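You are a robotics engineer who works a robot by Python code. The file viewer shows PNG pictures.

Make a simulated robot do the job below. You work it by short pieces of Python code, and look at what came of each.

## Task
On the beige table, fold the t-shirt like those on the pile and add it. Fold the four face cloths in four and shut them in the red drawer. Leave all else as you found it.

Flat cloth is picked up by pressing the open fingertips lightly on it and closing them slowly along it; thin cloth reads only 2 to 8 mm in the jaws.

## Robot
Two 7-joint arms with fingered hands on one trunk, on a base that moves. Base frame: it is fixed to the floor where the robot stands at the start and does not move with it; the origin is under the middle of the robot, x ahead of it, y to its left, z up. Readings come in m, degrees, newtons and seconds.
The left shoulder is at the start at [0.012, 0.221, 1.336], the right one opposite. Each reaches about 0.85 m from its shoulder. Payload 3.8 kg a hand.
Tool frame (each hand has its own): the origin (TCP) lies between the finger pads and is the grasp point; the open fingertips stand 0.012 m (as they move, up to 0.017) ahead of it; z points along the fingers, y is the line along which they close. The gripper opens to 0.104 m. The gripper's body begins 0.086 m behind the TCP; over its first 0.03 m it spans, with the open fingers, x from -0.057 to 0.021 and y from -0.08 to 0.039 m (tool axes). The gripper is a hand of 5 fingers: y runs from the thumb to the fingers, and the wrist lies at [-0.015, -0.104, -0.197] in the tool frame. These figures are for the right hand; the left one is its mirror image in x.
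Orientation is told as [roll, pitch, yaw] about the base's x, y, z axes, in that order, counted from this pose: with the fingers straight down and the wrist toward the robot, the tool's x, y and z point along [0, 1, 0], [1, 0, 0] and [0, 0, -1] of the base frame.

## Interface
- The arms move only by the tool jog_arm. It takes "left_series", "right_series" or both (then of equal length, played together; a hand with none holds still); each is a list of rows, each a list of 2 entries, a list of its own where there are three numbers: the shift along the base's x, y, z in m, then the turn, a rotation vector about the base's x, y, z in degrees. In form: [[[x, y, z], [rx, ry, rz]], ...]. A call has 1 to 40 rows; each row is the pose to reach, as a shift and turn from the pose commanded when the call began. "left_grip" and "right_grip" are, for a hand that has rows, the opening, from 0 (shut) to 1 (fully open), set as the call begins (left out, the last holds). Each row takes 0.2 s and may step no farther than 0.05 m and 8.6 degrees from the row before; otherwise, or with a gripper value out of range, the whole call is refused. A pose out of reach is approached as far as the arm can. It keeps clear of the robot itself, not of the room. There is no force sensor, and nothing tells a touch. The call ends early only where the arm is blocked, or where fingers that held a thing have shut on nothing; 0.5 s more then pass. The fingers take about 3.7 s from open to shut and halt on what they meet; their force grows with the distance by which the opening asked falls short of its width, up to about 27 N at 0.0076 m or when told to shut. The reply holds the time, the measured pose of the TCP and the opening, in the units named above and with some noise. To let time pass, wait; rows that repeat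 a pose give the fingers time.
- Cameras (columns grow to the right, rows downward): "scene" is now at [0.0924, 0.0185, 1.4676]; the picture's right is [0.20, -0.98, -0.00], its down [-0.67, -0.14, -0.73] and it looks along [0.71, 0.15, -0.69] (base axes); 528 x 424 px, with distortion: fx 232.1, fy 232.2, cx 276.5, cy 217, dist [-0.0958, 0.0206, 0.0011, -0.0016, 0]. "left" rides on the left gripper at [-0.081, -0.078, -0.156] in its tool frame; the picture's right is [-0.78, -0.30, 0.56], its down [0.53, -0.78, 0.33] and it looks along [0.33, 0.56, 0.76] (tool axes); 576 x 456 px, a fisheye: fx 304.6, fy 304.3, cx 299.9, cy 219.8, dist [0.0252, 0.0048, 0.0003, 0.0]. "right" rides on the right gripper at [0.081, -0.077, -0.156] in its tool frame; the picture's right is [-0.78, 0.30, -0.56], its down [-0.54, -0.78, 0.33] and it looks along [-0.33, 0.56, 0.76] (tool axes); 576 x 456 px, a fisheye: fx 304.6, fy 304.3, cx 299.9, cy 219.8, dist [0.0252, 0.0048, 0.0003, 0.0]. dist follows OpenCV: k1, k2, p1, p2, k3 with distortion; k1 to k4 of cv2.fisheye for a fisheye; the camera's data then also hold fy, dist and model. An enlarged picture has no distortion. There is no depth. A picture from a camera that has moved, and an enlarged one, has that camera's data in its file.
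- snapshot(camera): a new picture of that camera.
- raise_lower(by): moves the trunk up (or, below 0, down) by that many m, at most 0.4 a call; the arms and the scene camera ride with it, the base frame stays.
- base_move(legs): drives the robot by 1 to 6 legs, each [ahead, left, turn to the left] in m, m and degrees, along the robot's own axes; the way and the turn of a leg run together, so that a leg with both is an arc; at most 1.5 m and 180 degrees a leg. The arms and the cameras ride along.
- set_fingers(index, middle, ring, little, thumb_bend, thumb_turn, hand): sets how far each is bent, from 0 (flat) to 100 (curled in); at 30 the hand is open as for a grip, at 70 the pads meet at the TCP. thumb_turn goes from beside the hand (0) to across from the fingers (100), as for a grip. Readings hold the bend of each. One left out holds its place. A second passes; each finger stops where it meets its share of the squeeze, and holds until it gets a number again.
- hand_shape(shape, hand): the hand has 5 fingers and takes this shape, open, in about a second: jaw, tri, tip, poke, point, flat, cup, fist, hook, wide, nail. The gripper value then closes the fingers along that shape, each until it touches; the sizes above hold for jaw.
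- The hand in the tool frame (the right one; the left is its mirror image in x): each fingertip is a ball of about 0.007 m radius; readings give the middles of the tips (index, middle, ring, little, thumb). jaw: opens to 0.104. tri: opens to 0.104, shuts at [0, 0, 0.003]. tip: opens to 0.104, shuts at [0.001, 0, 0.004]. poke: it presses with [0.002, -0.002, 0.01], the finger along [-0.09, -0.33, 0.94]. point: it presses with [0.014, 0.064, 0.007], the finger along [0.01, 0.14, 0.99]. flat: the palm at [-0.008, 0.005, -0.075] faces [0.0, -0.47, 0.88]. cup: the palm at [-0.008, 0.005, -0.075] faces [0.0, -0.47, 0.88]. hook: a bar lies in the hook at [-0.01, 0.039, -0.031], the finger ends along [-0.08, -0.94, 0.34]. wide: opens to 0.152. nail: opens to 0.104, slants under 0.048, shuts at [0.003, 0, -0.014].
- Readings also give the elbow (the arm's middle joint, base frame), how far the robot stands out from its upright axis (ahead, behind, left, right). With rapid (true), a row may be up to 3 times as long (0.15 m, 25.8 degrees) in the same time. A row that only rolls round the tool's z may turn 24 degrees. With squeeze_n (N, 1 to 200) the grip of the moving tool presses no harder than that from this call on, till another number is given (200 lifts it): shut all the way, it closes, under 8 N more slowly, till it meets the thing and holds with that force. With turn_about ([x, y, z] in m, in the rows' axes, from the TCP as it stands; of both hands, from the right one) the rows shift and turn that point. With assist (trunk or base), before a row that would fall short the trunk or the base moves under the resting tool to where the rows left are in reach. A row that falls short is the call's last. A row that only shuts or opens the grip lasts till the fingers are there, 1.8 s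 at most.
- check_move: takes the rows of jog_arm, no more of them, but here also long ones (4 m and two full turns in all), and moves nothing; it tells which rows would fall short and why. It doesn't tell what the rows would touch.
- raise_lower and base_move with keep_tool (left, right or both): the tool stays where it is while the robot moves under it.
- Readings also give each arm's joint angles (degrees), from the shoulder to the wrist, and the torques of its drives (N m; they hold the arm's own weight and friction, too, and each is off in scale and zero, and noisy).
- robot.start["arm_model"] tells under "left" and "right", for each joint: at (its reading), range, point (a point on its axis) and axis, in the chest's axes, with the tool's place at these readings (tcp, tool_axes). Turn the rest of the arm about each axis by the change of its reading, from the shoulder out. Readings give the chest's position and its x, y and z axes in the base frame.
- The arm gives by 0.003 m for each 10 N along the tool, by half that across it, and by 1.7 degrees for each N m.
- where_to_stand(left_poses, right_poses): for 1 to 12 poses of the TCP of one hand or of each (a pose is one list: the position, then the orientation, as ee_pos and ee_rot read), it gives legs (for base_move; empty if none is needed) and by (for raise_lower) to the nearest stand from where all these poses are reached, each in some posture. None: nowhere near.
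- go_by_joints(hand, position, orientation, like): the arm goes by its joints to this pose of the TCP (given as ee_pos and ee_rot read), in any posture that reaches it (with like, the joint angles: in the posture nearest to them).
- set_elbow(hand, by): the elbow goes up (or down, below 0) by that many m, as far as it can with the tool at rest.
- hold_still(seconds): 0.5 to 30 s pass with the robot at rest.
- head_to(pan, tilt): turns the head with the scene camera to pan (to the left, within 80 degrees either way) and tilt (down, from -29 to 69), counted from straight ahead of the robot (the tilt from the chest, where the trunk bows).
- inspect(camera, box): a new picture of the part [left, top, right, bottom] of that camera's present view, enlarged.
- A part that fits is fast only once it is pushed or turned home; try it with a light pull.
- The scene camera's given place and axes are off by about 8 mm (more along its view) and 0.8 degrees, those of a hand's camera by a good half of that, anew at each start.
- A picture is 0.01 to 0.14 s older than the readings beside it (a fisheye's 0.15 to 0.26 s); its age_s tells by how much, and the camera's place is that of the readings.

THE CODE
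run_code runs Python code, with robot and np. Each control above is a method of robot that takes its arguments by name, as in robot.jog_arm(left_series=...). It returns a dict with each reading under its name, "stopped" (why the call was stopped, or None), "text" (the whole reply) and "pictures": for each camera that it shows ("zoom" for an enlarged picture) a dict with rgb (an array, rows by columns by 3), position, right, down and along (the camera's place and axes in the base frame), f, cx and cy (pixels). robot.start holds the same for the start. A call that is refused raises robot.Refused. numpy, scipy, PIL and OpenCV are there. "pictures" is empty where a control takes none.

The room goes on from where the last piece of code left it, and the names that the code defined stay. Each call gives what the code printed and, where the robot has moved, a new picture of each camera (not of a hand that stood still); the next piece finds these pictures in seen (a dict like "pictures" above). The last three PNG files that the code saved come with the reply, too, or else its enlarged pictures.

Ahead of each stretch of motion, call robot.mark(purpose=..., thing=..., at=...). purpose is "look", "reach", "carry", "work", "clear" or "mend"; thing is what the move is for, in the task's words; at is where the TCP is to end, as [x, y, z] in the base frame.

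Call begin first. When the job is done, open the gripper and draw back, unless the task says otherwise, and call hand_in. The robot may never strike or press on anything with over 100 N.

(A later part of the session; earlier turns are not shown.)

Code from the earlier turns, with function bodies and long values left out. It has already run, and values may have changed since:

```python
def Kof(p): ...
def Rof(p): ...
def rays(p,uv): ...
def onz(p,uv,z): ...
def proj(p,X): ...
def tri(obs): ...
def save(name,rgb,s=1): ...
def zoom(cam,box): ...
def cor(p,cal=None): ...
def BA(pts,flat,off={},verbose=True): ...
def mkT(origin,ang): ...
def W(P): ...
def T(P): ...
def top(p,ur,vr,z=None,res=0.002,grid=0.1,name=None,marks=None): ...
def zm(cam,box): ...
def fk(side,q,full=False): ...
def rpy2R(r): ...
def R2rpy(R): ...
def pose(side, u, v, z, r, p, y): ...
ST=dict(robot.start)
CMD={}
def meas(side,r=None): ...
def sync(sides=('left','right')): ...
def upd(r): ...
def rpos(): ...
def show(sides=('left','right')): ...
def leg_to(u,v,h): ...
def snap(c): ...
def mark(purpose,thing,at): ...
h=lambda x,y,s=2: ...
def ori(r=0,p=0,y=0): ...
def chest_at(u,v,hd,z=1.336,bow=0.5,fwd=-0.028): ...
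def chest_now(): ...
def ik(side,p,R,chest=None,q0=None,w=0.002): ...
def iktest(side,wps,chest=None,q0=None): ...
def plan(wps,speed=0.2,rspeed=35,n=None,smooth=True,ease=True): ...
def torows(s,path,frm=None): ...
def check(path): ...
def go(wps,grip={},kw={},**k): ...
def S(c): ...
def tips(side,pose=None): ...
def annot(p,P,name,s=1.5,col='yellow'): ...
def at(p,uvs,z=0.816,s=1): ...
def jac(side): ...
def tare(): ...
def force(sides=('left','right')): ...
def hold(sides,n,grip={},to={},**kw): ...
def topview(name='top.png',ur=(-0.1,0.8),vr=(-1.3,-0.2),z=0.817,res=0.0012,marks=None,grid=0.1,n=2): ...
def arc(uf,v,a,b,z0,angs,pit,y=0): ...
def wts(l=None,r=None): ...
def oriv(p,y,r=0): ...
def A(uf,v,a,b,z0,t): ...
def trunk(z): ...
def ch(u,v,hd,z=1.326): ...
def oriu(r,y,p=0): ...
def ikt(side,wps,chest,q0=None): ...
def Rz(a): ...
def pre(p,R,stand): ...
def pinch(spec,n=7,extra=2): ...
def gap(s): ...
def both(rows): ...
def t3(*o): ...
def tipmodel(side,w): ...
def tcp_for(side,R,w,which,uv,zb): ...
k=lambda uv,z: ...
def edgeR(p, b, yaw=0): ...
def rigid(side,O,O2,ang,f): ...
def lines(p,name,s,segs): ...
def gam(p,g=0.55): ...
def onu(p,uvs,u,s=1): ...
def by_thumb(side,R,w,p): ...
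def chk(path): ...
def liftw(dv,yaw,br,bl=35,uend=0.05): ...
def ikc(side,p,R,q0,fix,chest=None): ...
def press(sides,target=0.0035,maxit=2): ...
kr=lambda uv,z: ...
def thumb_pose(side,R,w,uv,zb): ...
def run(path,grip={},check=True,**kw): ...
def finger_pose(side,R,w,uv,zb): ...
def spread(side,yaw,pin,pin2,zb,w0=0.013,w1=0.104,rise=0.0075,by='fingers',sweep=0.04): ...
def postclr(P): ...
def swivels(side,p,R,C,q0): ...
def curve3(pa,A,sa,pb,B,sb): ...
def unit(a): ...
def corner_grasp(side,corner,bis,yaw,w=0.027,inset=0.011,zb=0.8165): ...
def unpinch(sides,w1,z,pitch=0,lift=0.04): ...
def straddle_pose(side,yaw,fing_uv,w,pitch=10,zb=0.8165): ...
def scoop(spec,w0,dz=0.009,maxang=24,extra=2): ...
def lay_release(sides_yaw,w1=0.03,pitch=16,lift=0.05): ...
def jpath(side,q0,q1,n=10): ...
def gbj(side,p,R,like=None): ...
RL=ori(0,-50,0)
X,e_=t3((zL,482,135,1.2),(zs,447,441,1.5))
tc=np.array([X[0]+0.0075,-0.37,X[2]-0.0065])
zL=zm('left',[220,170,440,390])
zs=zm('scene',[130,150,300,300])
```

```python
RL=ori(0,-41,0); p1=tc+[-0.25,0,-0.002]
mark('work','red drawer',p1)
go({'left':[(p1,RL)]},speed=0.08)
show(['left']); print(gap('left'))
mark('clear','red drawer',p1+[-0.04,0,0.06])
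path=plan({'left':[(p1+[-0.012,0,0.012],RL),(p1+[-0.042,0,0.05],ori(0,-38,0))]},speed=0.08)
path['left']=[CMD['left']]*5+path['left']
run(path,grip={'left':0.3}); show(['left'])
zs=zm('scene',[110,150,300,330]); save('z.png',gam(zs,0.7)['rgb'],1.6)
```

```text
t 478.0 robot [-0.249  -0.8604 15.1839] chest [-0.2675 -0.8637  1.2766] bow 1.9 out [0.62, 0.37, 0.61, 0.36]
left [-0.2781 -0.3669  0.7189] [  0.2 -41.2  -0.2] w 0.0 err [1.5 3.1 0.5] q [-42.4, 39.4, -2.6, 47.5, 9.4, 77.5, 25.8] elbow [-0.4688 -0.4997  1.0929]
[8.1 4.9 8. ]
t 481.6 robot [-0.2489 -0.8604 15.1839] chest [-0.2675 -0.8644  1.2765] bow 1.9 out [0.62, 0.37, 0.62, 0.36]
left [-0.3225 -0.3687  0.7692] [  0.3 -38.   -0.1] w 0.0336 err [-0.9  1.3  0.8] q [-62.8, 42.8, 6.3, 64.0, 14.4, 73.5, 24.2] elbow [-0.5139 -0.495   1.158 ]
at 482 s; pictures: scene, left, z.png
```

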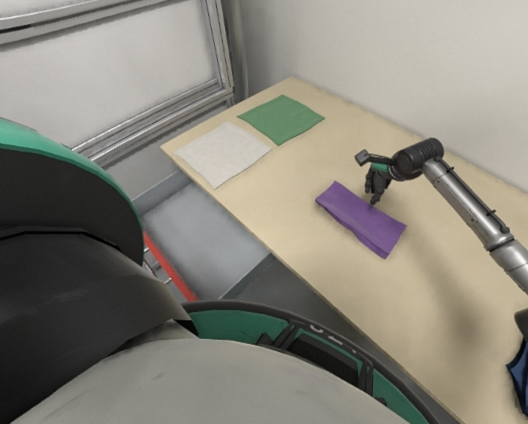

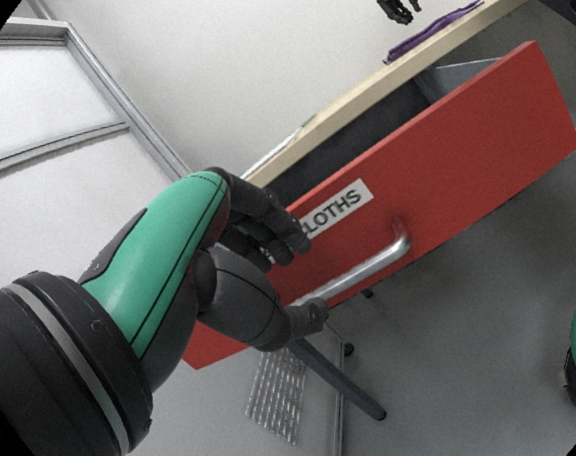

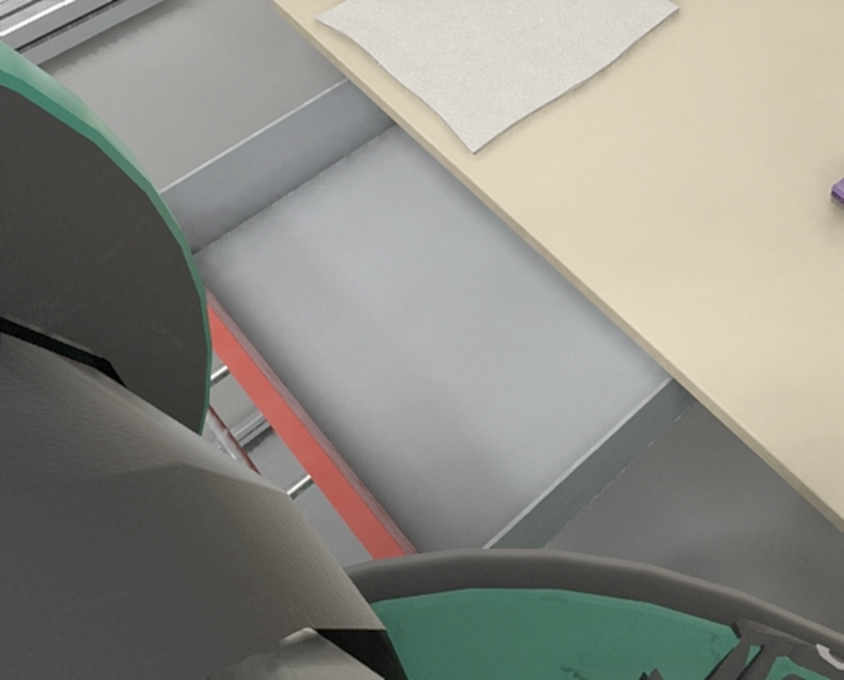

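```python
for z in [0.75,0.76,0.77,0.78]:
    print(z,'left top',at(zs,[(160,192),(345,80)],z,1.6)[:,:2].round(3).tolist(),'right top',at(zs,[(483,546),(672,380)],z,1.6)[:,:2].round(3).tolist())
for z in [0.67,0.68,0.69,0.70]:
    print(z,'left floor',at(zs,[(195,255),(397,126)],z,1.6)[:,:2].round(3).tolist(),'right bottom',at(zs,[(545,545),(695,402)],z,1.6)[:,:2].round(3).tolist())
print('front top inner',at(zs,[(212,297),(412,550)],0.783,1.6))
C=chest_now()
for yaw,pt in [(90,15),(90,-15),(60,10),(0,10),(-90,10),(-90,-15)]:
  for v in [-0.45,-0.28]:
    for q0 in [[-20,30,0,90,0,-40,-(yaw-50)]]:
        q,ep,er,P=ik('left',(-0.115,v,0.715),ori(0,pt,yaw),C,q0); print(yaw,pt,v,round(ep),np.round(q).astype(int),np.round(P[3],2),np.round(P[5],2))
```

```text
0.75 left top [[-0.202, -0.097], [0.007, -0.098]] right top [[-0.189, -0.588], [0.005, -0.595]]
0.76 left top [[-0.201, -0.108], [0.004, -0.109]] right top [[-0.189, -0.592], [0.002, -0.598]]
0.77 left top [[-0.201, -0.119], [0.001, -0.12]] right top [[-0.189, -0.595], [-0.001, -0.602]]
0.78 left top [[-0.201, -0.13], [-0.002, -0.131]] right top [[-0.189, -0.599], [-0.004, -0.605]]
0.67 left floor [[-0.217, -0.111], [0.031, -0.115]] right bottom [[-0.153, -0.597], [0.027, -0.599]]
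0.68 left floor [[-0.217, -0.121], [0.028, -0.125]] right bottom [[-0.153, -0.6], [0.024, -0.602]]
0.69 left floor [[-0.216, -0.131], [0.025, -0.135]] right bottom [[-0.154, -0.603], [0.021, -0.605]]
0.7 left floor [[-0.216, -0.141], [0.022, -0.144]] right bottom [[-0.154, -0.606], [0.018, -0.608]]
front top inner [[-0.2224 -0.2712  0.783 ]
 [-0.2256 -0.5655  0.783 ]]
90 15 -0.45 0 [-19 -20  30 111 -21 -66  44] [-0.34 -0.74  1.01] [-0.13 -0.5   0.93]
90 15 -0.28 0 [ -3   3  43  88  -7 -68  35] [-0.3  -0.61  0.98] [-0.13 -0.33  0.93]
90 -15 -0.45 0 [-31 -11   7 104 -63 -58  92] [-0.4  -0.73  1.02] [-0.13 -0.6   0.88]
90 -15 -0.28 0 [ -6 -15  44  92 -48 -36  57] [-0.29 -0.7   0.99] [-0.13 -0.43  0.88]
60 10 -0.45 0 [-31  -6  21 112  -6 -55  28] [-0.41 -0.7   1.02] [-0.16 -0.5   0.93]
60 10 -0.28 0 [-18  17  29  90  16 -55  20] [-0.38 -0.56  1.01] [-0.16 -0.33  0.93]
0 10 -0.45 0 [-34  70 -21 107  23 -21  37] [-0.4  -0.39  1.17] [-0.18 -0.43  0.93]
0 10 -0.28 0 [-21  38  20  77  67 -51 -52] [-0.4  -0.48  1.06] [-0.18 -0.27  0.93]
-90 10 -0.45 0 [ 58 -20 115  92 -58 -86 166] [-0.05 -0.65  1.11] [-0.1  -0.38  0.93]
-90 10 -0.28 8 [ 67  18 132  58 -90 -76 169] [-0.09 -0.47  1.15] [-0.11 -0.22  0.93]
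-90 -15 -0.45 1 [ 64   8 136  65 -88 -94 169] [-0.07 -0.52  1.12] [-0.1  -0.3   0.88]
-90 -15 -0.28 49 [ 59  27 133  42 -90 -98 169] [-0.14 -0.44  1.12] [-0.14 -0.18  0.92]
at 482 s; pictures: none, as the robot has not moved
```

```python
mark('clear','purple face cloth',(0.33,-0.97,0.93))
go({'right':[((0.33,-0.97,0.93),ori(0,0,10))]},speed=0.2)
show(['right'])
for tg,q0 in [(((0.24,-0.66,0.95),ori(0,0,-75)),[35,20,-25,75,50,-80,-70]),(((0.0,-0.42,0.98),ori(0,-5,10)),[-20,25,20,125,30,-70,0])]:
    qb=ikt('left',[tg],chest_now(),q0); jpath('left',ST['left_joint angles'],qb,8)
```

```text
t 483.7 robot [-0.2489 -0.8604 15.1839] chest [-0.2674 -0.8644  1.2761] bow 1.9 out [0.59, 0.37, 0.62, 0.53]
right [ 0.3304 -0.9724  0.9302] [ 0.1 -0.1 10.2] w 0.0327 err [ 0.4 -2.4  0.2] q [40.2, 56.0, -50.9, 103.6, 35.5, -63.5, 50.1] elbow [ 0.014  -1.2545  1.1429]
  l [ 0.24 -0.66  0.95] err 0mm 0deg [ 44  11 -24  72  59 -92 -65] elb [-0.09 -0.54  1.08] wr [ 0.23 -0.56  1.15]
[-0.323 -0.369  0.77 ] [ 0.62  0.   -0.79] wr [-0.53 -0.35  0.86] elb [-0.51 -0.49  1.16]
[-0.25  -0.336  0.703] [ 0.51  0.23 -0.83] wr [-0.44 -0.37  0.81] elb [-0.49 -0.51  1.11]
[-0.171 -0.328  0.651] [ 0.36  0.31 -0.88] wr [-0.34 -0.39  0.78] elb [-0.45 -0.51  1.07]
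[-0.08 -0.35  0.62] [ 0.22  0.27 -0.94] wr [-0.23 -0.41  0.78] elb [-0.4  -0.52  1.03]
[ 0.019 -0.4    0.62 ] [ 0.12  0.16 -0.98] wr [-0.11 -0.43  0.8 ] elb [-0.34 -0.52  1.01]
[ 0.114 -0.469  0.66 ] [ 0.04  0.05 -1.  ] wr [ 0.   -0.45  0.85] elb [-0.28 -0.53  1.  ]
[ 0.189 -0.543  0.736] [-0.   -0.03 -1.  ] wr [ 0.1  -0.48  0.93] elb [-0.21 -0.53  1.01]
[ 0.232 -0.611  0.838] [-0.02 -0.05 -1.  ] wr [ 0.18 -0.51  1.03] elb [-0.15 -0.54  1.04]
[ 0.24 -0.66  0.95] [ 0.  0. -1.] wr [ 0.23 -0.56  1.15] elb [-0.09 -0.54  1.08]
  l [ 0.   -0.42  0.98] err 0mm 0deg [-23  27  30 135  43 -76  -5] elb [-0.41 -0.52  1.03] wr [-0.12 -0.43  1.17]
[-0.323 -0.369  0.77 ] [ 0.62  0.   -0.79] wr [-0.53 -0.35  0.86] elb [-0.51 -0.49  1.16]
[-0.244 -0.336  0.751] [ 0.58  0.15 -0.8 ] wr [-0.44 -0.36  0.85] elb [-0.51 -0.5   1.14]
[-0.173 -0.312  0.751] [ 0.52  0.23 -0.82] wr [-0.36 -0.36  0.86] elb [-0.5  -0.5   1.12]
[-0.11  -0.3    0.766] [ 0.45  0.26 -0.86] wr [-0.29 -0.37  0.88] elb [-0.49 -0.51  1.11]
[-0.058 -0.303  0.794] [ 0.38  0.23 -0.9 ] wr [-0.23 -0.37  0.93] elb [-0.47 -0.51  1.09]
[-0.018 -0.319  0.833] [ 0.31  0.17 -0.93] wr [-0.18 -0.38  0.98] elb [-0.46 -0.52  1.07]
[ 0.007 -0.346  0.88 ] [ 0.25  0.1  -0.96] wr [-0.14 -0.39  1.04] elb [-0.44 -0.52  1.06]
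[ 0.013 -0.382  0.93 ] [ 0.17  0.04 -0.98] wr [-0.12 -0.41  1.11] elb [-0.43 -0.52  1.05]
[ 0.   -0.42  0.98] [ 0.09  0.02 -1.  ] wr [-0.12 -0.43  1.17] elb [-0.41 -0.52  1.03]
at 484 s; pictures: scene, right
```

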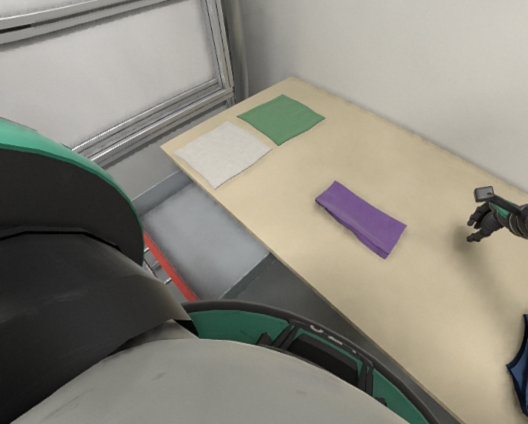

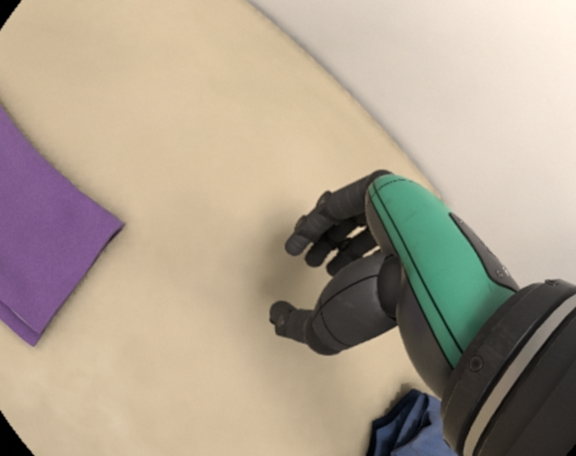

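```python
wl=[((-0.285,-0.37,0.83),ori(0,-42,0)),((-0.15,-0.38,0.92),ori(0,-58,5))]
ikt('left',wl,chest_now())
mark('reach','purple face cloth',(0.26,-0.72,0.835))
go({'left':wl},grip={'left':0.9},speed=0.2); show(['left'])
tg=((0.02,-0.46,1.0),ori(0,-8,-10))
qb=ikt('left',[tg],chest_now(),[-15,30,10,135,30,-70,10]); jpath('left',ST['left_joint angles'],qb,8)
```

```text
l [-0.285 -0.37   0.83 ] err 0mm 0deg [-63  22  36  81 -19  69  47] elb [-0.54 -0.58  1.14] wr [-0.49 -0.35  0.91]
  l [-0.15 -0.38  0.92] err 0mm 0deg [-58  15  36 103 -14  56  49] elb [-0.53 -0.61  1.12] wr [-0.37 -0.38  0.94]
t 485.5 robot [-0.2489 -0.8604 15.1839] chest [-0.2673 -0.8645  1.2763] bow 1.9 out [0.59, 0.37, 0.55, 0.53]
left [-0.1509 -0.3797  0.9205] [  0.  -57.8   5. ] w 0.0915 err [-0.9  0.3  0.5] q [-54.6, 11.0, 39.8, 103.1, -21.8, 57.0, 54.8] elbow [-0.5233 -0.6288  1.1002]
  l [ 0.02 -0.46  1.  ] err 0mm 0deg [-21  33  29 134  59 -75 -18] elb [-0.4  -0.49  1.05] wr [-0.11 -0.42  1.18]
[-0.151 -0.379  0.921] [ 0.84  0.07 -0.53] wr [-0.37 -0.38  0.94] elb [-0.52 -0.63  1.1 ]
[-0.105 -0.322  0.948] [ 0.82  0.28 -0.5 ] wr [-0.32 -0.37  0.96] elb [-0.51 -0.61  1.09]
[-0.07  -0.28   0.966] [ 0.75  0.41 -0.51] wr [-0.28 -0.37  0.98] elb [-0.5  -0.59  1.07]
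[-0.04  -0.26   0.974] [ 0.67  0.45 -0.59] wr [-0.23 -0.37  1.01] elb [-0.48 -0.58  1.06]
[-0.01  -0.264  0.975] [ 0.59  0.4  -0.7 ] wr [-0.2  -0.37  1.04] elb [-0.47 -0.56  1.06]
[ 0.017 -0.292  0.975] [ 0.51  0.29 -0.81] wr [-0.16 -0.38  1.07] elb [-0.45 -0.54  1.05]
[ 0.035 -0.34   0.978] [ 0.41  0.16 -0.9 ] wr [-0.14 -0.39  1.11] elb [-0.43 -0.53  1.05]
[ 0.038 -0.4    0.986] [ 0.28  0.04 -0.96] wr [-0.12 -0.41  1.15] elb [-0.41 -0.51  1.05]
[ 0.02 -0.46  1.  ] [ 0.14 -0.02 -0.99] wr [-0.11 -0.42  1.18] elb [-0.4  -0.49  1.05]
at 486 s; pictures: scene, left
```

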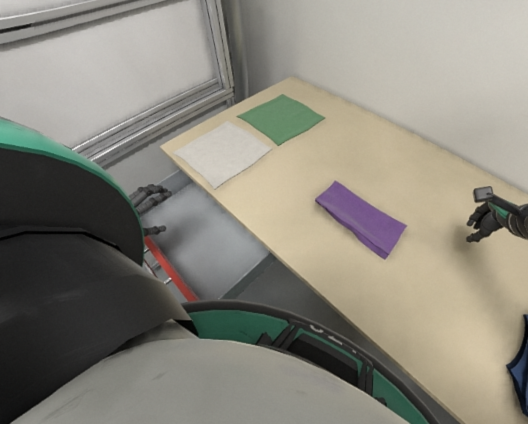

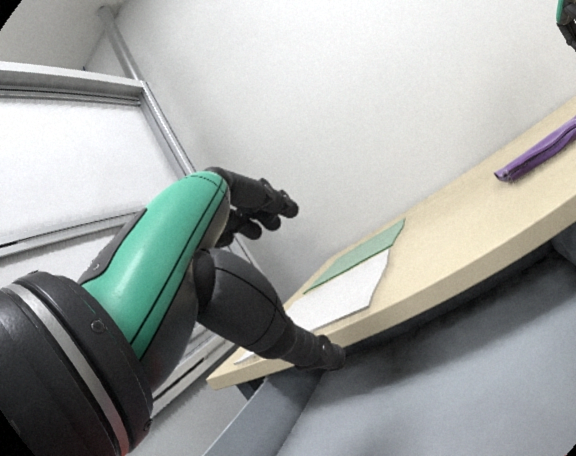

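```python
tg2=((0.20,-0.64,1.02),ori(0,-5,-60))
qb2=ikt('left',[tg2],chest_now(),[30,25,-20,100,50,-85,-40]); jpath('left',ST['left_joint angles'],qb2,8)
save('left.png',gam(zm('left',[480,110,576,195]),0.6)['rgb'],1.5)
topview(vr=(-0.95,-0.5),ur=(0.1,0.4),res=0.0006,n=1,z=0.822,grid=0.05)
```

```text
l [ 0.2  -0.64  1.02] err 0mm 0deg [ 35  20 -18  96  63 -92 -43] elb [-0.14 -0.51  1.06] wr [ 0.15 -0.53  1.21]
[-0.151 -0.379  0.921] [ 0.84  0.07 -0.53] wr [-0.37 -0.38  0.94] elb [-0.52 -0.63  1.1 ]
[-0.074 -0.331  0.912] [ 0.82  0.28 -0.49] wr [-0.29 -0.39  0.92] elb [-0.48 -0.62  1.06]
[ 0.002 -0.31   0.894] [ 0.75  0.35 -0.56] wr [-0.2  -0.4   0.92] elb [-0.44 -0.6   1.03]
[ 0.081 -0.324  0.878] [ 0.67  0.29 -0.68] wr [-0.12 -0.41  0.94] elb [-0.39 -0.58  1.01]
[ 0.157 -0.375  0.876] [ 0.59  0.13 -0.8 ] wr [-0.04 -0.43  0.97] elb [-0.34 -0.57  0.99]
[ 0.215 -0.449  0.894] [ 0.47 -0.05 -0.88] wr [ 0.03 -0.45  1.02] elb [-0.28 -0.55  1.  ]
[ 0.242 -0.531  0.93 ] [ 0.31 -0.16 -0.94] wr [ 0.08 -0.47  1.08] elb [-0.23 -0.54  1.01]
[ 0.234 -0.6    0.974] [ 0.16 -0.17 -0.97] wr [ 0.13 -0.5   1.14] elb [-0.18 -0.52  1.03]
[ 0.2  -0.64  1.02] [ 0.04 -0.08 -1.  ] wr [ 0.15 -0.53  1.21] elb [-0.14 -0.51  1.06]
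at 486 s; pictures: left.png, top.png
```

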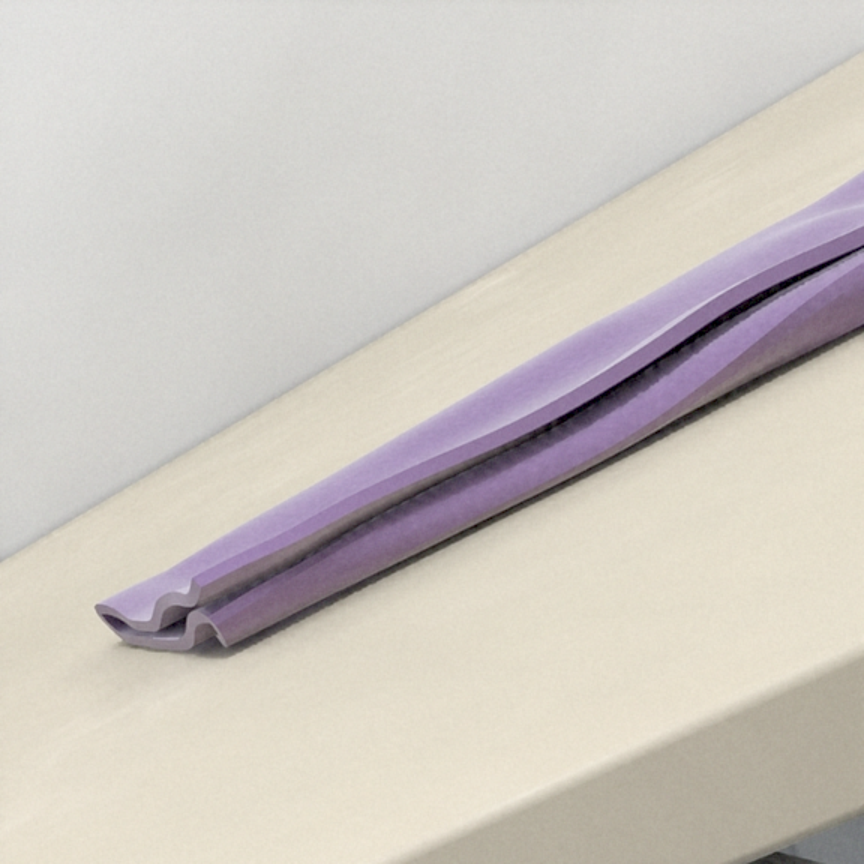

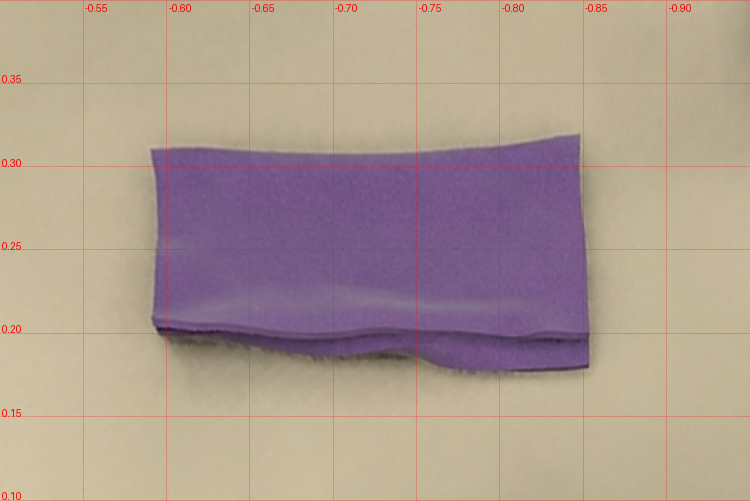

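```python
gbj('left',(0.05,-0.48,1.0),ori(0,-8,-18),like=[-12,32,20,131,58,-78,-20]); show(['left'])
RL=ori(0,0,-90); W1=0.09
vc=-0.721
g0=np.array([0.258,vc,0.8345]); t=tipmodel('left',W1)@RL.T; print(g0+t)
wl=[((0.19,-0.64,0.93),ori(0,-2,-62)),(g0+[0,0,0.03],RL),(g0,RL)]
go({'left':wl},speed=0.18,rspeed=42)
press(['left'],target=0.003,maxit=3)
show(['left']); print(tips('left'))
zs=zm('scene',[290,160,430,280]); save('z.png',gam(zs,0.7)['rgb'],1.5)
```

```text
None
t 488.9 robot [-0.2489 -0.8604 15.1839] chest [-0.2678 -0.8646  1.2773] bow 1.9 out [0.59, 0.37, 0.46, 0.53]
left [ 0.0495 -0.4798  1.0002] [ -0.2  -7.9 -18.2] w 0.0915 err [0. 0. 0.] q [-11.4, 33.3, 21.1, 129.0, 60.7, -78.6, -23.0] elbow [-0.3602 -0.4852  1.038 ]
[[ 0.252  -0.773   0.8305]
 [ 0.269  -0.773   0.8305]
 [ 0.2855 -0.774   0.8345]
 [ 0.301  -0.775   0.8475]
 [ 0.258  -0.668   0.8315]]
give {'left': np.float64(0.9)}
give {'left': np.float64(2.9)}
t 492.3 robot [-0.249  -0.8604 15.1839] chest [-0.2686 -0.8648  1.2767] bow 1.8 out [0.62, 0.37, 0.35, 0.53]
left [ 0.2583 -0.7217  0.8343] [  0.4  -0.3 -89.9] w 0.0915 err [ 0.3 -0.7  2.9] q [53.9, -1.8, -36.8, 32.2, 65.7, -78.5, -92.5] elbow [-0.046  -0.6016  1.1152]
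[[ 0.252  -0.7759  0.8302]
 [ 0.2704 -0.7756  0.8306]
 [ 0.2857 -0.7759  0.8338]
 [ 0.3012 -0.7722  0.8514]
 [ 0.2583 -0.6669  0.8307]]
at 492 s; pictures: scene, left, z.png
```

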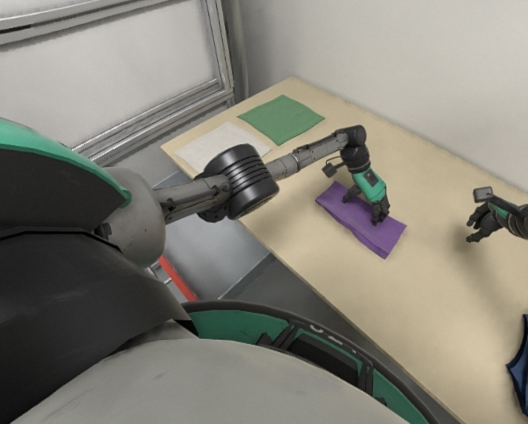

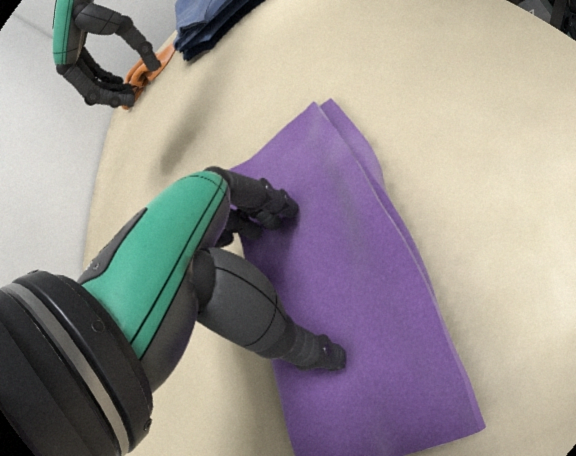

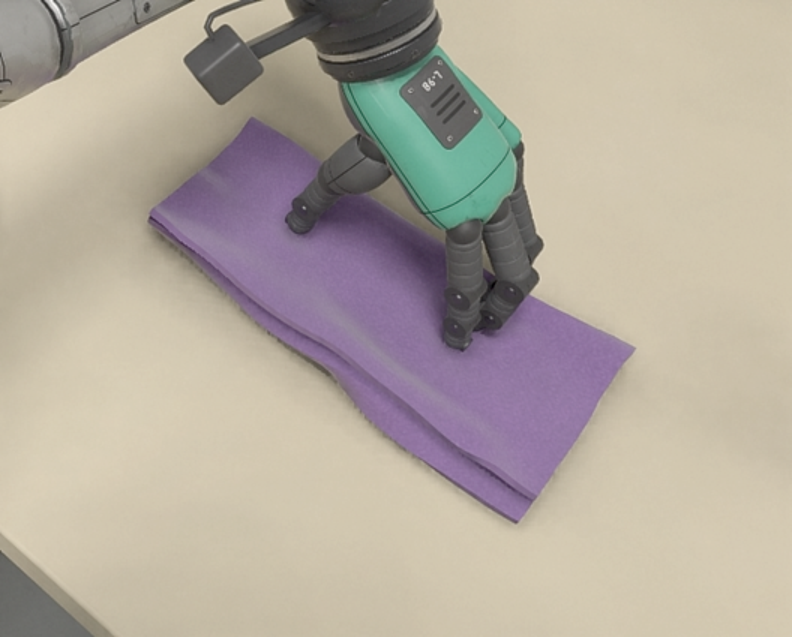

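```python
mark('work','purple face cloth',CMD['left'][0])
hold(['left'],9,grip={'left':0.42},to={'left':[0.258,vc,0.8315]})
show(['left']); print(gap('left'))
zs=zm('scene',[290,160,430,280]); save('z.png',gam(zs,0.7)['rgb'],1.5)
save('left.png',gam(zm('left',[220,130,500,440]),0.7)['rgb'],1.2)
```

```text
t 495.0 robot [-0.2489 -0.8604 15.1839] chest [-0.2683 -0.8652  1.2767] bow 1.9 out [0.62, 0.37, 0.35, 0.53]
left [ 0.259  -0.7226  0.835 ] [  0.5  -0.2 -89.9] w 0.026 err [ 1.  -1.6  3.5] q [53.9, -1.8, -36.8, 32.4, 65.6, -78.4, -92.2] elbow [-0.0452 -0.6018  1.115 ]
[37.2 40.1 34. ]
at 495 s; pictures: scene, left, z.png, left.png
```

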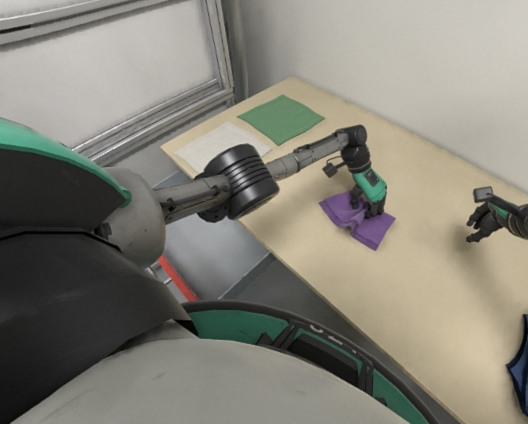

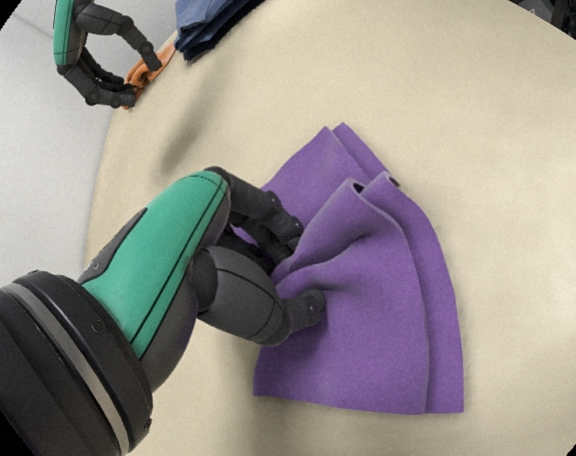

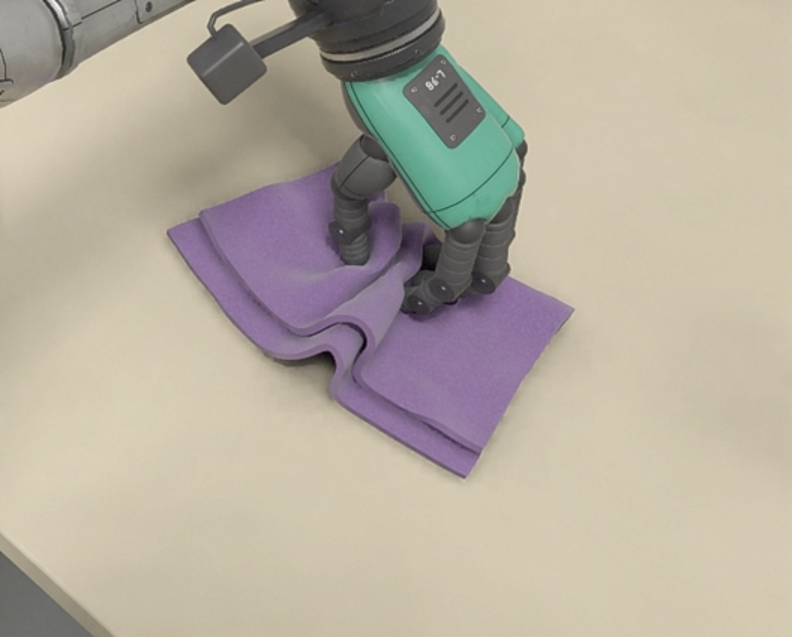

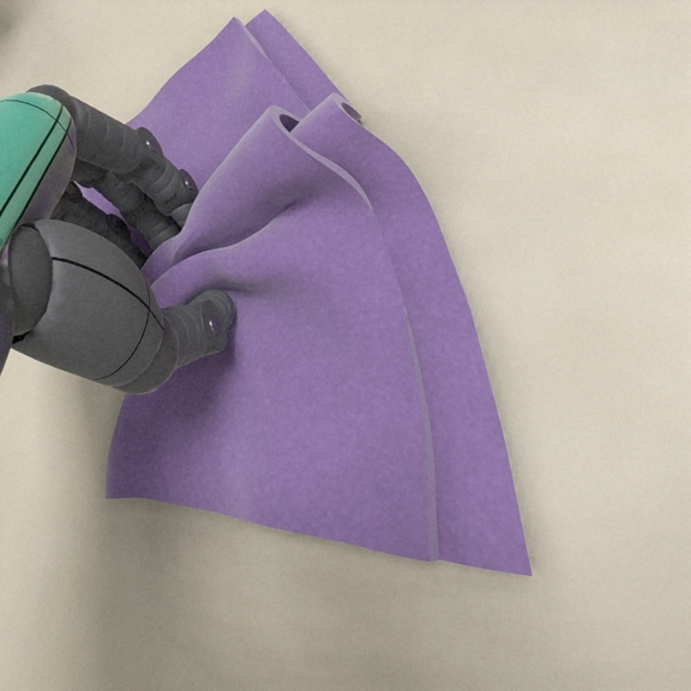

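```python
import inspect as _ins
print(show())
print(CMD)
a=snap('left'); b=snap('scene')
save('l.png',a['rgb'],1.5); save('s.png',b['rgb'],1.6)
topview(ur=(-0.3,0.7),vr=(-1.1,0.05))
print(tips('left'), gap('left'))
```

```text
t 495.0 robot [-0.2489 -0.8604 15.1839] chest [-0.2683 -0.8652  1.2767] bow 1.9 out [0.62, 0.37, 0.35, 0.53]
left [ 0.259  -0.7226  0.835 ] [  0.5  -0.2 -89.9] w 0.026 err [ 1.  -1.6  3.5] q [53.9, -1.8, -36.8, 32.4, 65.6, -78.4, -92.2] elbow [-0.0452 -0.6018  1.115 ]
right [ 0.3294 -0.9726  0.93  ] [ 0.1 -0.1 10.3] w 0.0327 err [-0.6 -2.6  0. ] q [40.1, 55.9, -51.0, 103.6, 35.4, -63.5, 50.1] elbow [ 0.0135 -1.2532  1.144 ]
None
{'left': (array([ 0.258 , -0.721 ,  0.8315]), array([[ 1.,  0.,  0.],
       [ 0., -1.,  0.],
       [ 0.,  0., -1.]])), 'right': (array([ 0.33, -0.97,  0.93]), array([[-0.1736,  0.9848,  0.    ],
       [ 0.9848,  0.1736,  0.    ],
       [ 0.    ,  0.    , -1.    ]]))}
[[ 0.2535 -0.7412  0.8314]
 [ 0.2702 -0.7441  0.8308]
 [ 0.2872 -0.738   0.8351]
 [ 0.3003 -0.7389  0.8473]
 [ 0.2574 -0.704   0.8339]] [37.2 40.1 34. ]
at 495 s; pictures: l.png, s.png, top.png
```

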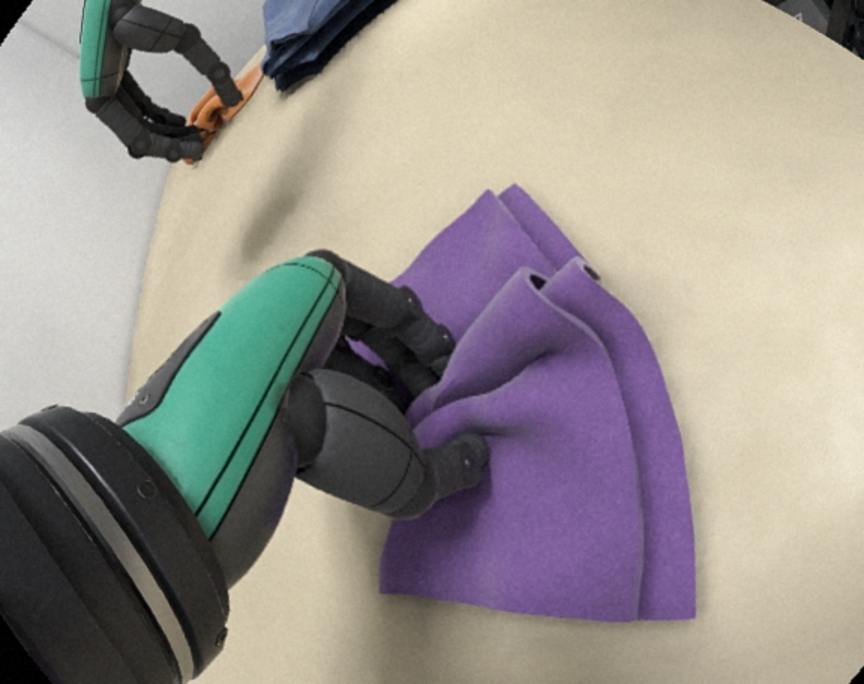

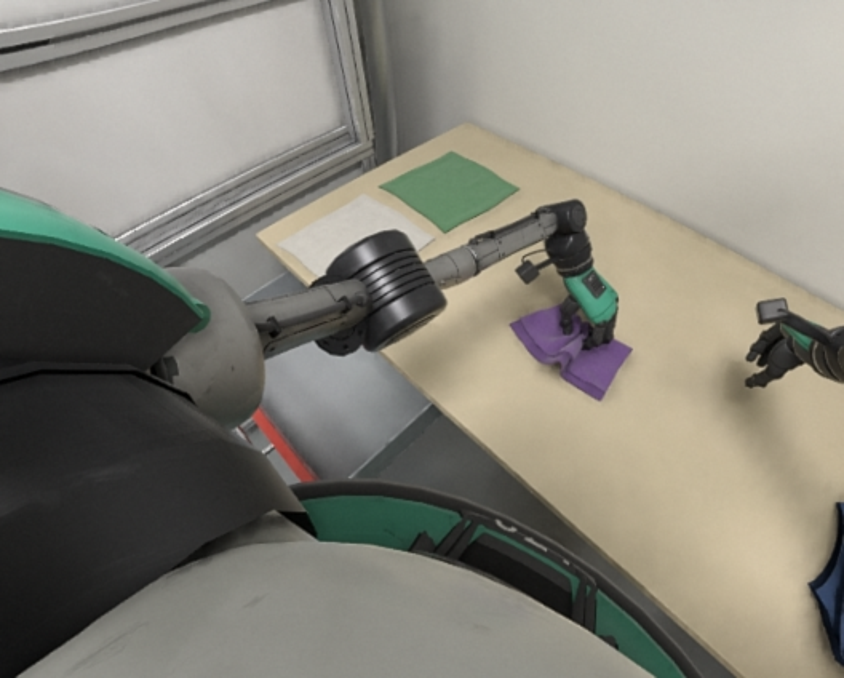

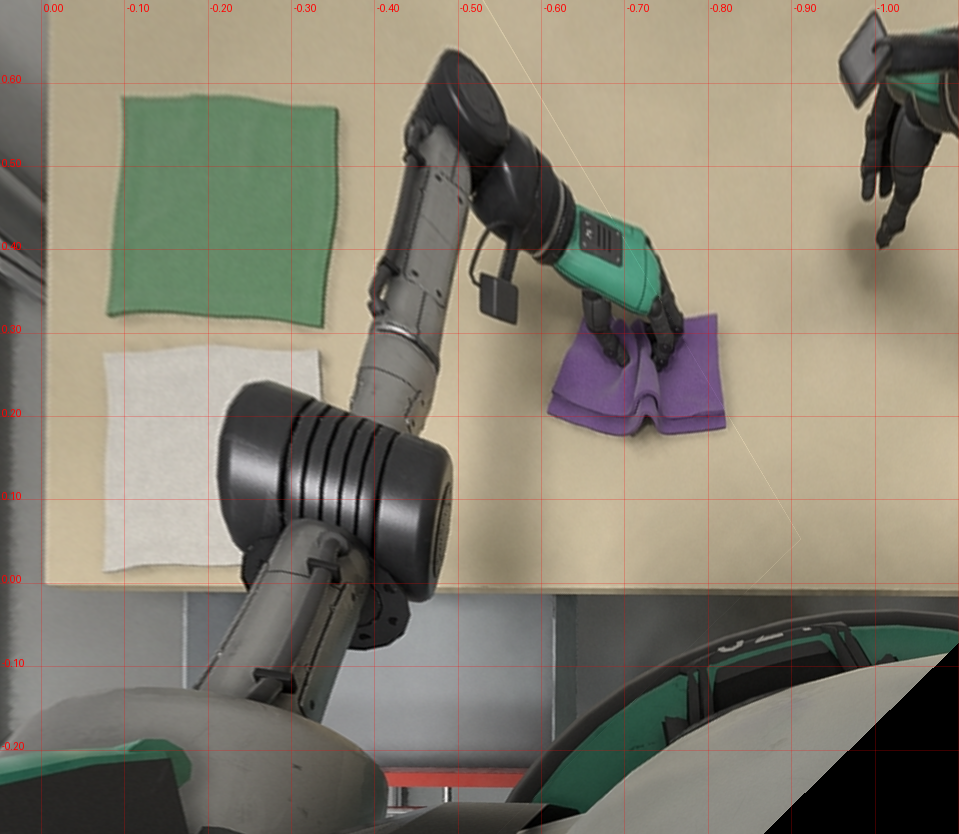

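```python
r=hold(['left'],6,grip={'left':0.0})
print(gap('left')); show(['left'])
a=snap('left'); save('l.png',a['rgb'],1.5)
```

```text
[25.7 25.8 21.6]
t 496.8 robot [-0.249  -0.8604 15.1839] chest [-0.2686 -0.8651  1.2767] bow 1.8 out [0.62, 0.37, 0.35, 0.53]
left [ 0.2588 -0.7221  0.8352] [  0.5  -0.3 -89.9] w 0.0143 err [ 0.8 -1.1  3.7] q [53.9, -1.8, -36.8, 32.3, 65.6, -78.5, -92.3] elbow [-0.0452 -0.6018  1.115 ]
at 497 s; pictures: scene, left, l.png
```

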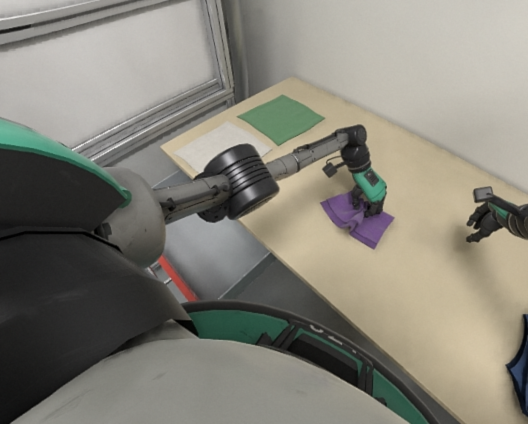

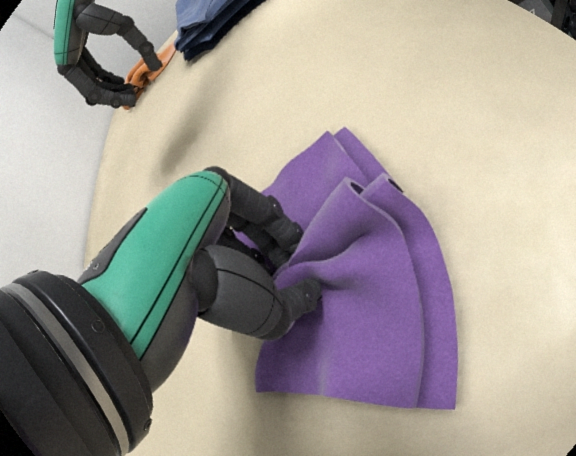

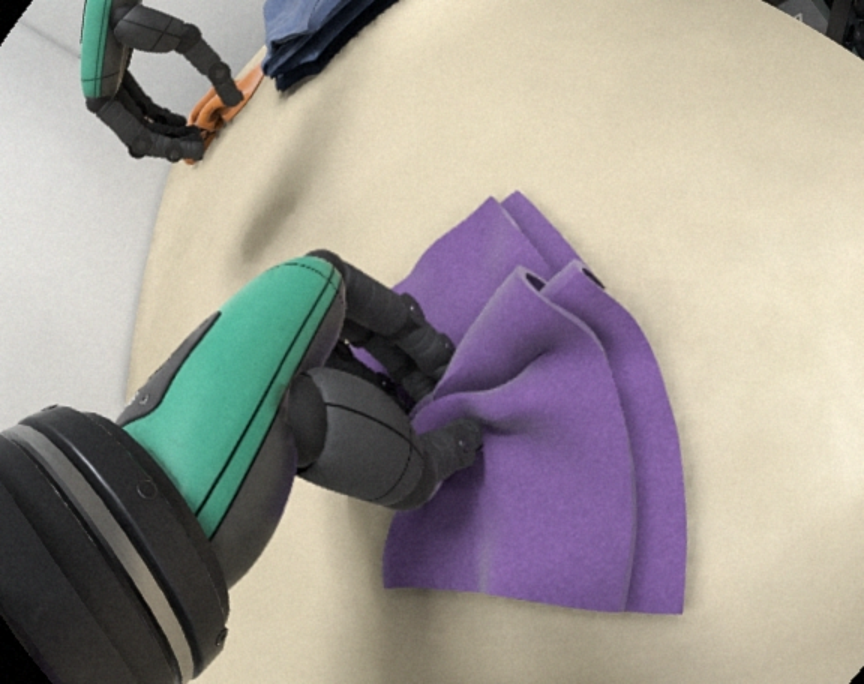

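```python
RL=ori(0,0,-90)
mark('work','purple face cloth',(0.24,-0.72,0.975))
r=go({'left':[(np.array([0.258,-0.721,0.87]),RL),(np.array([0.24,-0.72,0.975]),RL)]},speed=0.12)
print(gap('left')); show(['left'])
a=snap('left'); save('l.png',a['rgb'],1.5)
z=zm('scene',[290,130,430,260]); save('z.png',z['rgb'],1)
```

```text
[24.1 25.8 21.1]
t 499.0 robot [-0.2489 -0.8604 15.1839] chest [-0.2672 -0.8647  1.2766] bow 1.9 out [0.6, 0.37, 0.35, 0.53]
left [ 0.2397 -0.7204  0.9747] [  0.2   0.  -89.8] w 0.011 err [-0.3 -0.4 -0.3] q [53.6, 10.1, -39.2, 66.5, 72.1, -92.1, -68.8] elbow [-0.063  -0.5452  1.113 ]
at 500 s; pictures: scene, left, l.png, z.png
```

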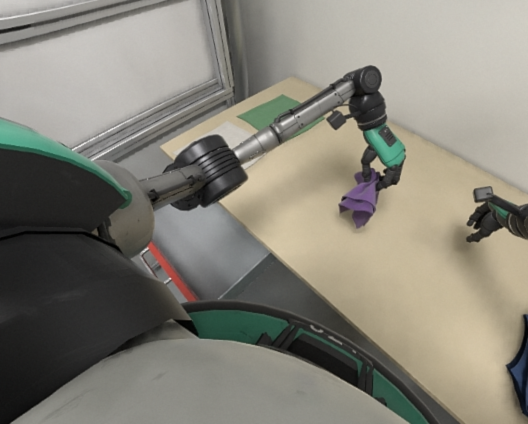

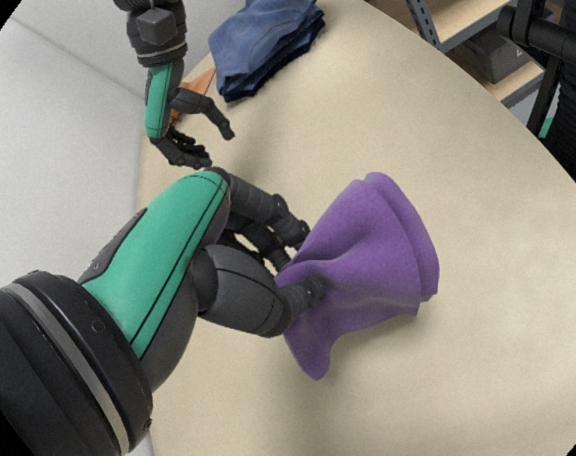

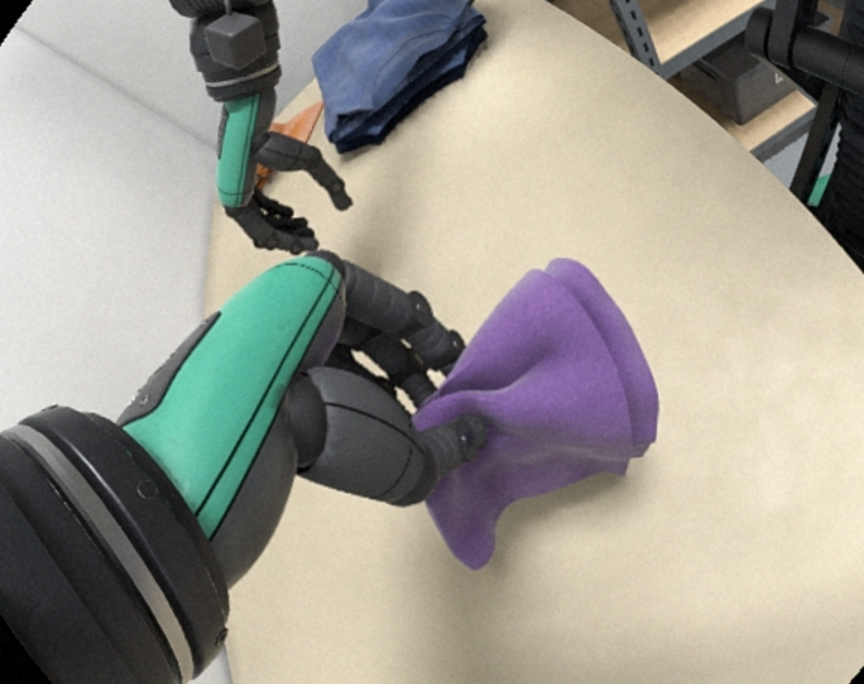

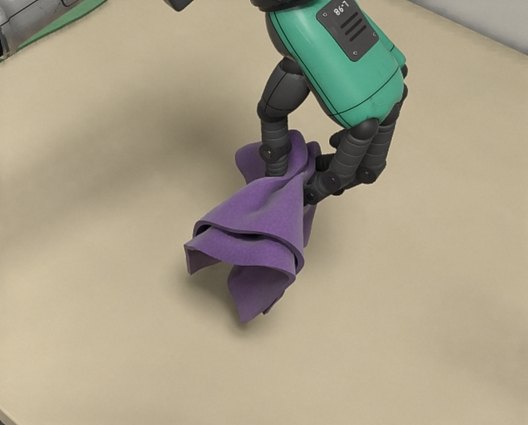

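```python
wp=[(np.array([0.17,-0.68,0.985]),ori(0,0,-45)),(np.array([0.05,-0.61,0.985]),ori(0,5,15)),(np.array([-0.08,-0.55,0.975]),ori(0,10,65)),(np.array([-0.135,-0.52,0.93]),ori(0,12,88))]
path=plan({'left':wp},speed=0.18,rspeed=38)
print(type(path), len(path['left']))
print(chk(path))
try:
    print(ikt('left',wp,chest_now()))
except Exception as e: print('ikt',e)
```

```text
<class 'dict'> 25
['left hand would fall short: row 16, 17, 18, 19, 20, 21, 22, 23, 24, 25 (row 16: joint 4 at its end (1 is at the shoulder); short by 0.005 m and 1.0 de']
  l [ 0.17  -0.68   0.985] err 0mm 0deg [ 26  20 -24 109  48 -87 -22] elb [-0.18 -0.52  1.03] wr [ 0.11 -0.6   1.18]
  l [ 0.05  -0.61   0.985] err 0mm 0deg [  -1   17  -14  141    6 -103   23] elb [-0.3  -0.56  0.99] wr [-0.04 -0.62  1.19]
  l [-0.08  -0.55   0.975] err 53mm 7deg [ -10  -11   -2  141  -35 -112   30] elb [-0.3  -0.7   0.99] wr [-0.05 -0.6   1.17]
  l [-0.135 -0.52   0.93 ] err 52mm 6deg [ -21  -20   10  141  -37 -101   42] elb [-0.34 -0.75  1.01] wr [-0.09 -0.56  1.12]
[ -20.5699  -19.9993   10.4163  141.      -37.0318 -100.7756   42.2485]
at 500 s; pictures: scene
```

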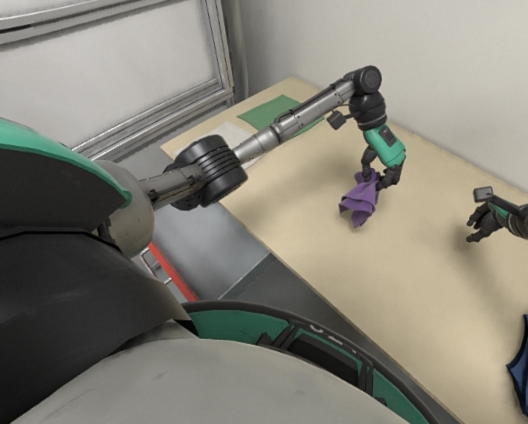

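```python
wp=[(np.array([0.18,-0.63,0.985]),ori(0,0,-45)),(np.array([0.09,-0.50,0.985]),ori(0,5,10)),(np.array([-0.02,-0.39,0.98]),ori(0,10,55)),(np.array([-0.115,-0.355,0.94]),ori(0,12,82)),(np.array([-0.14,-0.36,0.865]),ori(0,12,90))]
path=plan({'left':wp},speed=0.2,rspeed=38)
print(len(path['left']),chk(path))
print(ikt('left',wp,chest_now()))
```

```text
26 ['every row is in reach']
  l [ 0.18  -0.63   0.985] err 0mm 0deg [ 28  24 -21 105  54 -87 -28] elb [-0.18 -0.5   1.05] wr [ 0.12 -0.55  1.18]
  l [ 0.09  -0.5    0.985] err 0mm 0deg [  6  24   2 127  25 -96   8] elb [-0.27 -0.51  1.01] wr [ 0.   -0.5   1.19]
  l [-0.02 -0.39  0.98] err 0mm 0deg [  -5   19   23  132   11 -107   28] elb [-0.32 -0.54  1.  ] wr [-0.07 -0.44  1.19]
  l [-0.115 -0.355  0.94 ] err 0mm 0deg [ -15   10   36  134    3 -105   38] elb [-0.36 -0.59  1.  ] wr [-0.14 -0.41  1.15]
  l [-0.14  -0.36   0.865] err 0mm 0deg [-22   2  35 129  -3 -92  44] elb [-0.39 -0.64  1.  ] wr [-0.16 -0.42  1.08]
[-21.8417   1.7791  34.8    128.7669  -2.6924 -91.6578  44.4609]
at 500 s; pictures: scene
```

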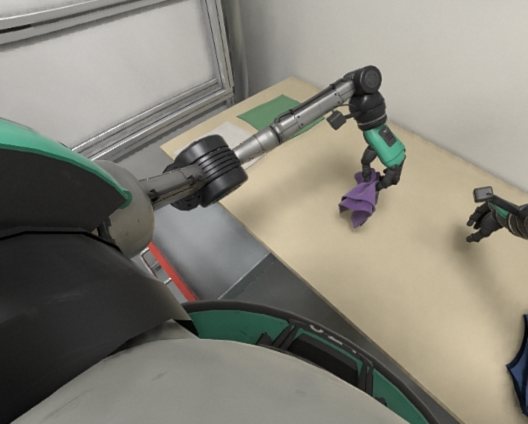

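```python
wp=[(np.array([0.18,-0.63,0.985]),ori(0,0,-45)),(np.array([0.09,-0.50,0.985]),ori(0,5,10)),(np.array([-0.025,-0.39,0.982]),ori(0,10,55)),(np.array([-0.122,-0.355,0.945]),ori(0,12,82)),(np.array([-0.142,-0.36,0.865]),ori(0,12,90))]
mark('carry','purple face cloth',wp[-1][0])
r=go({'left':wp},speed=0.2,rspeed=38)
print(gap('left')); show(['left'])
a=snap('left'); save('l.png',a['rgb'],1.5)
b=snap('scene'); save('s.png',b['rgb'],1.6)
```

```text
[12.  22.6 25.8]
t 505.6 robot [-0.2489 -0.8604 15.1839] chest [-0.2675 -0.8646  1.2769] bow 1.9 out [0.59, 0.37, 0.52, 0.53]
left [-0.1421 -0.3601  0.865 ] [ 0.3 11.9 89.9] w 0.0044 err [-0.1 -0.1  0. ] q [-34.0, 20.6, 29.1, 128.9, 9.9, -90.3, 64.3] elbow [-0.4501 -0.5651  1.0428]
at 506 s; pictures: scene, left, l.png, s.png
```

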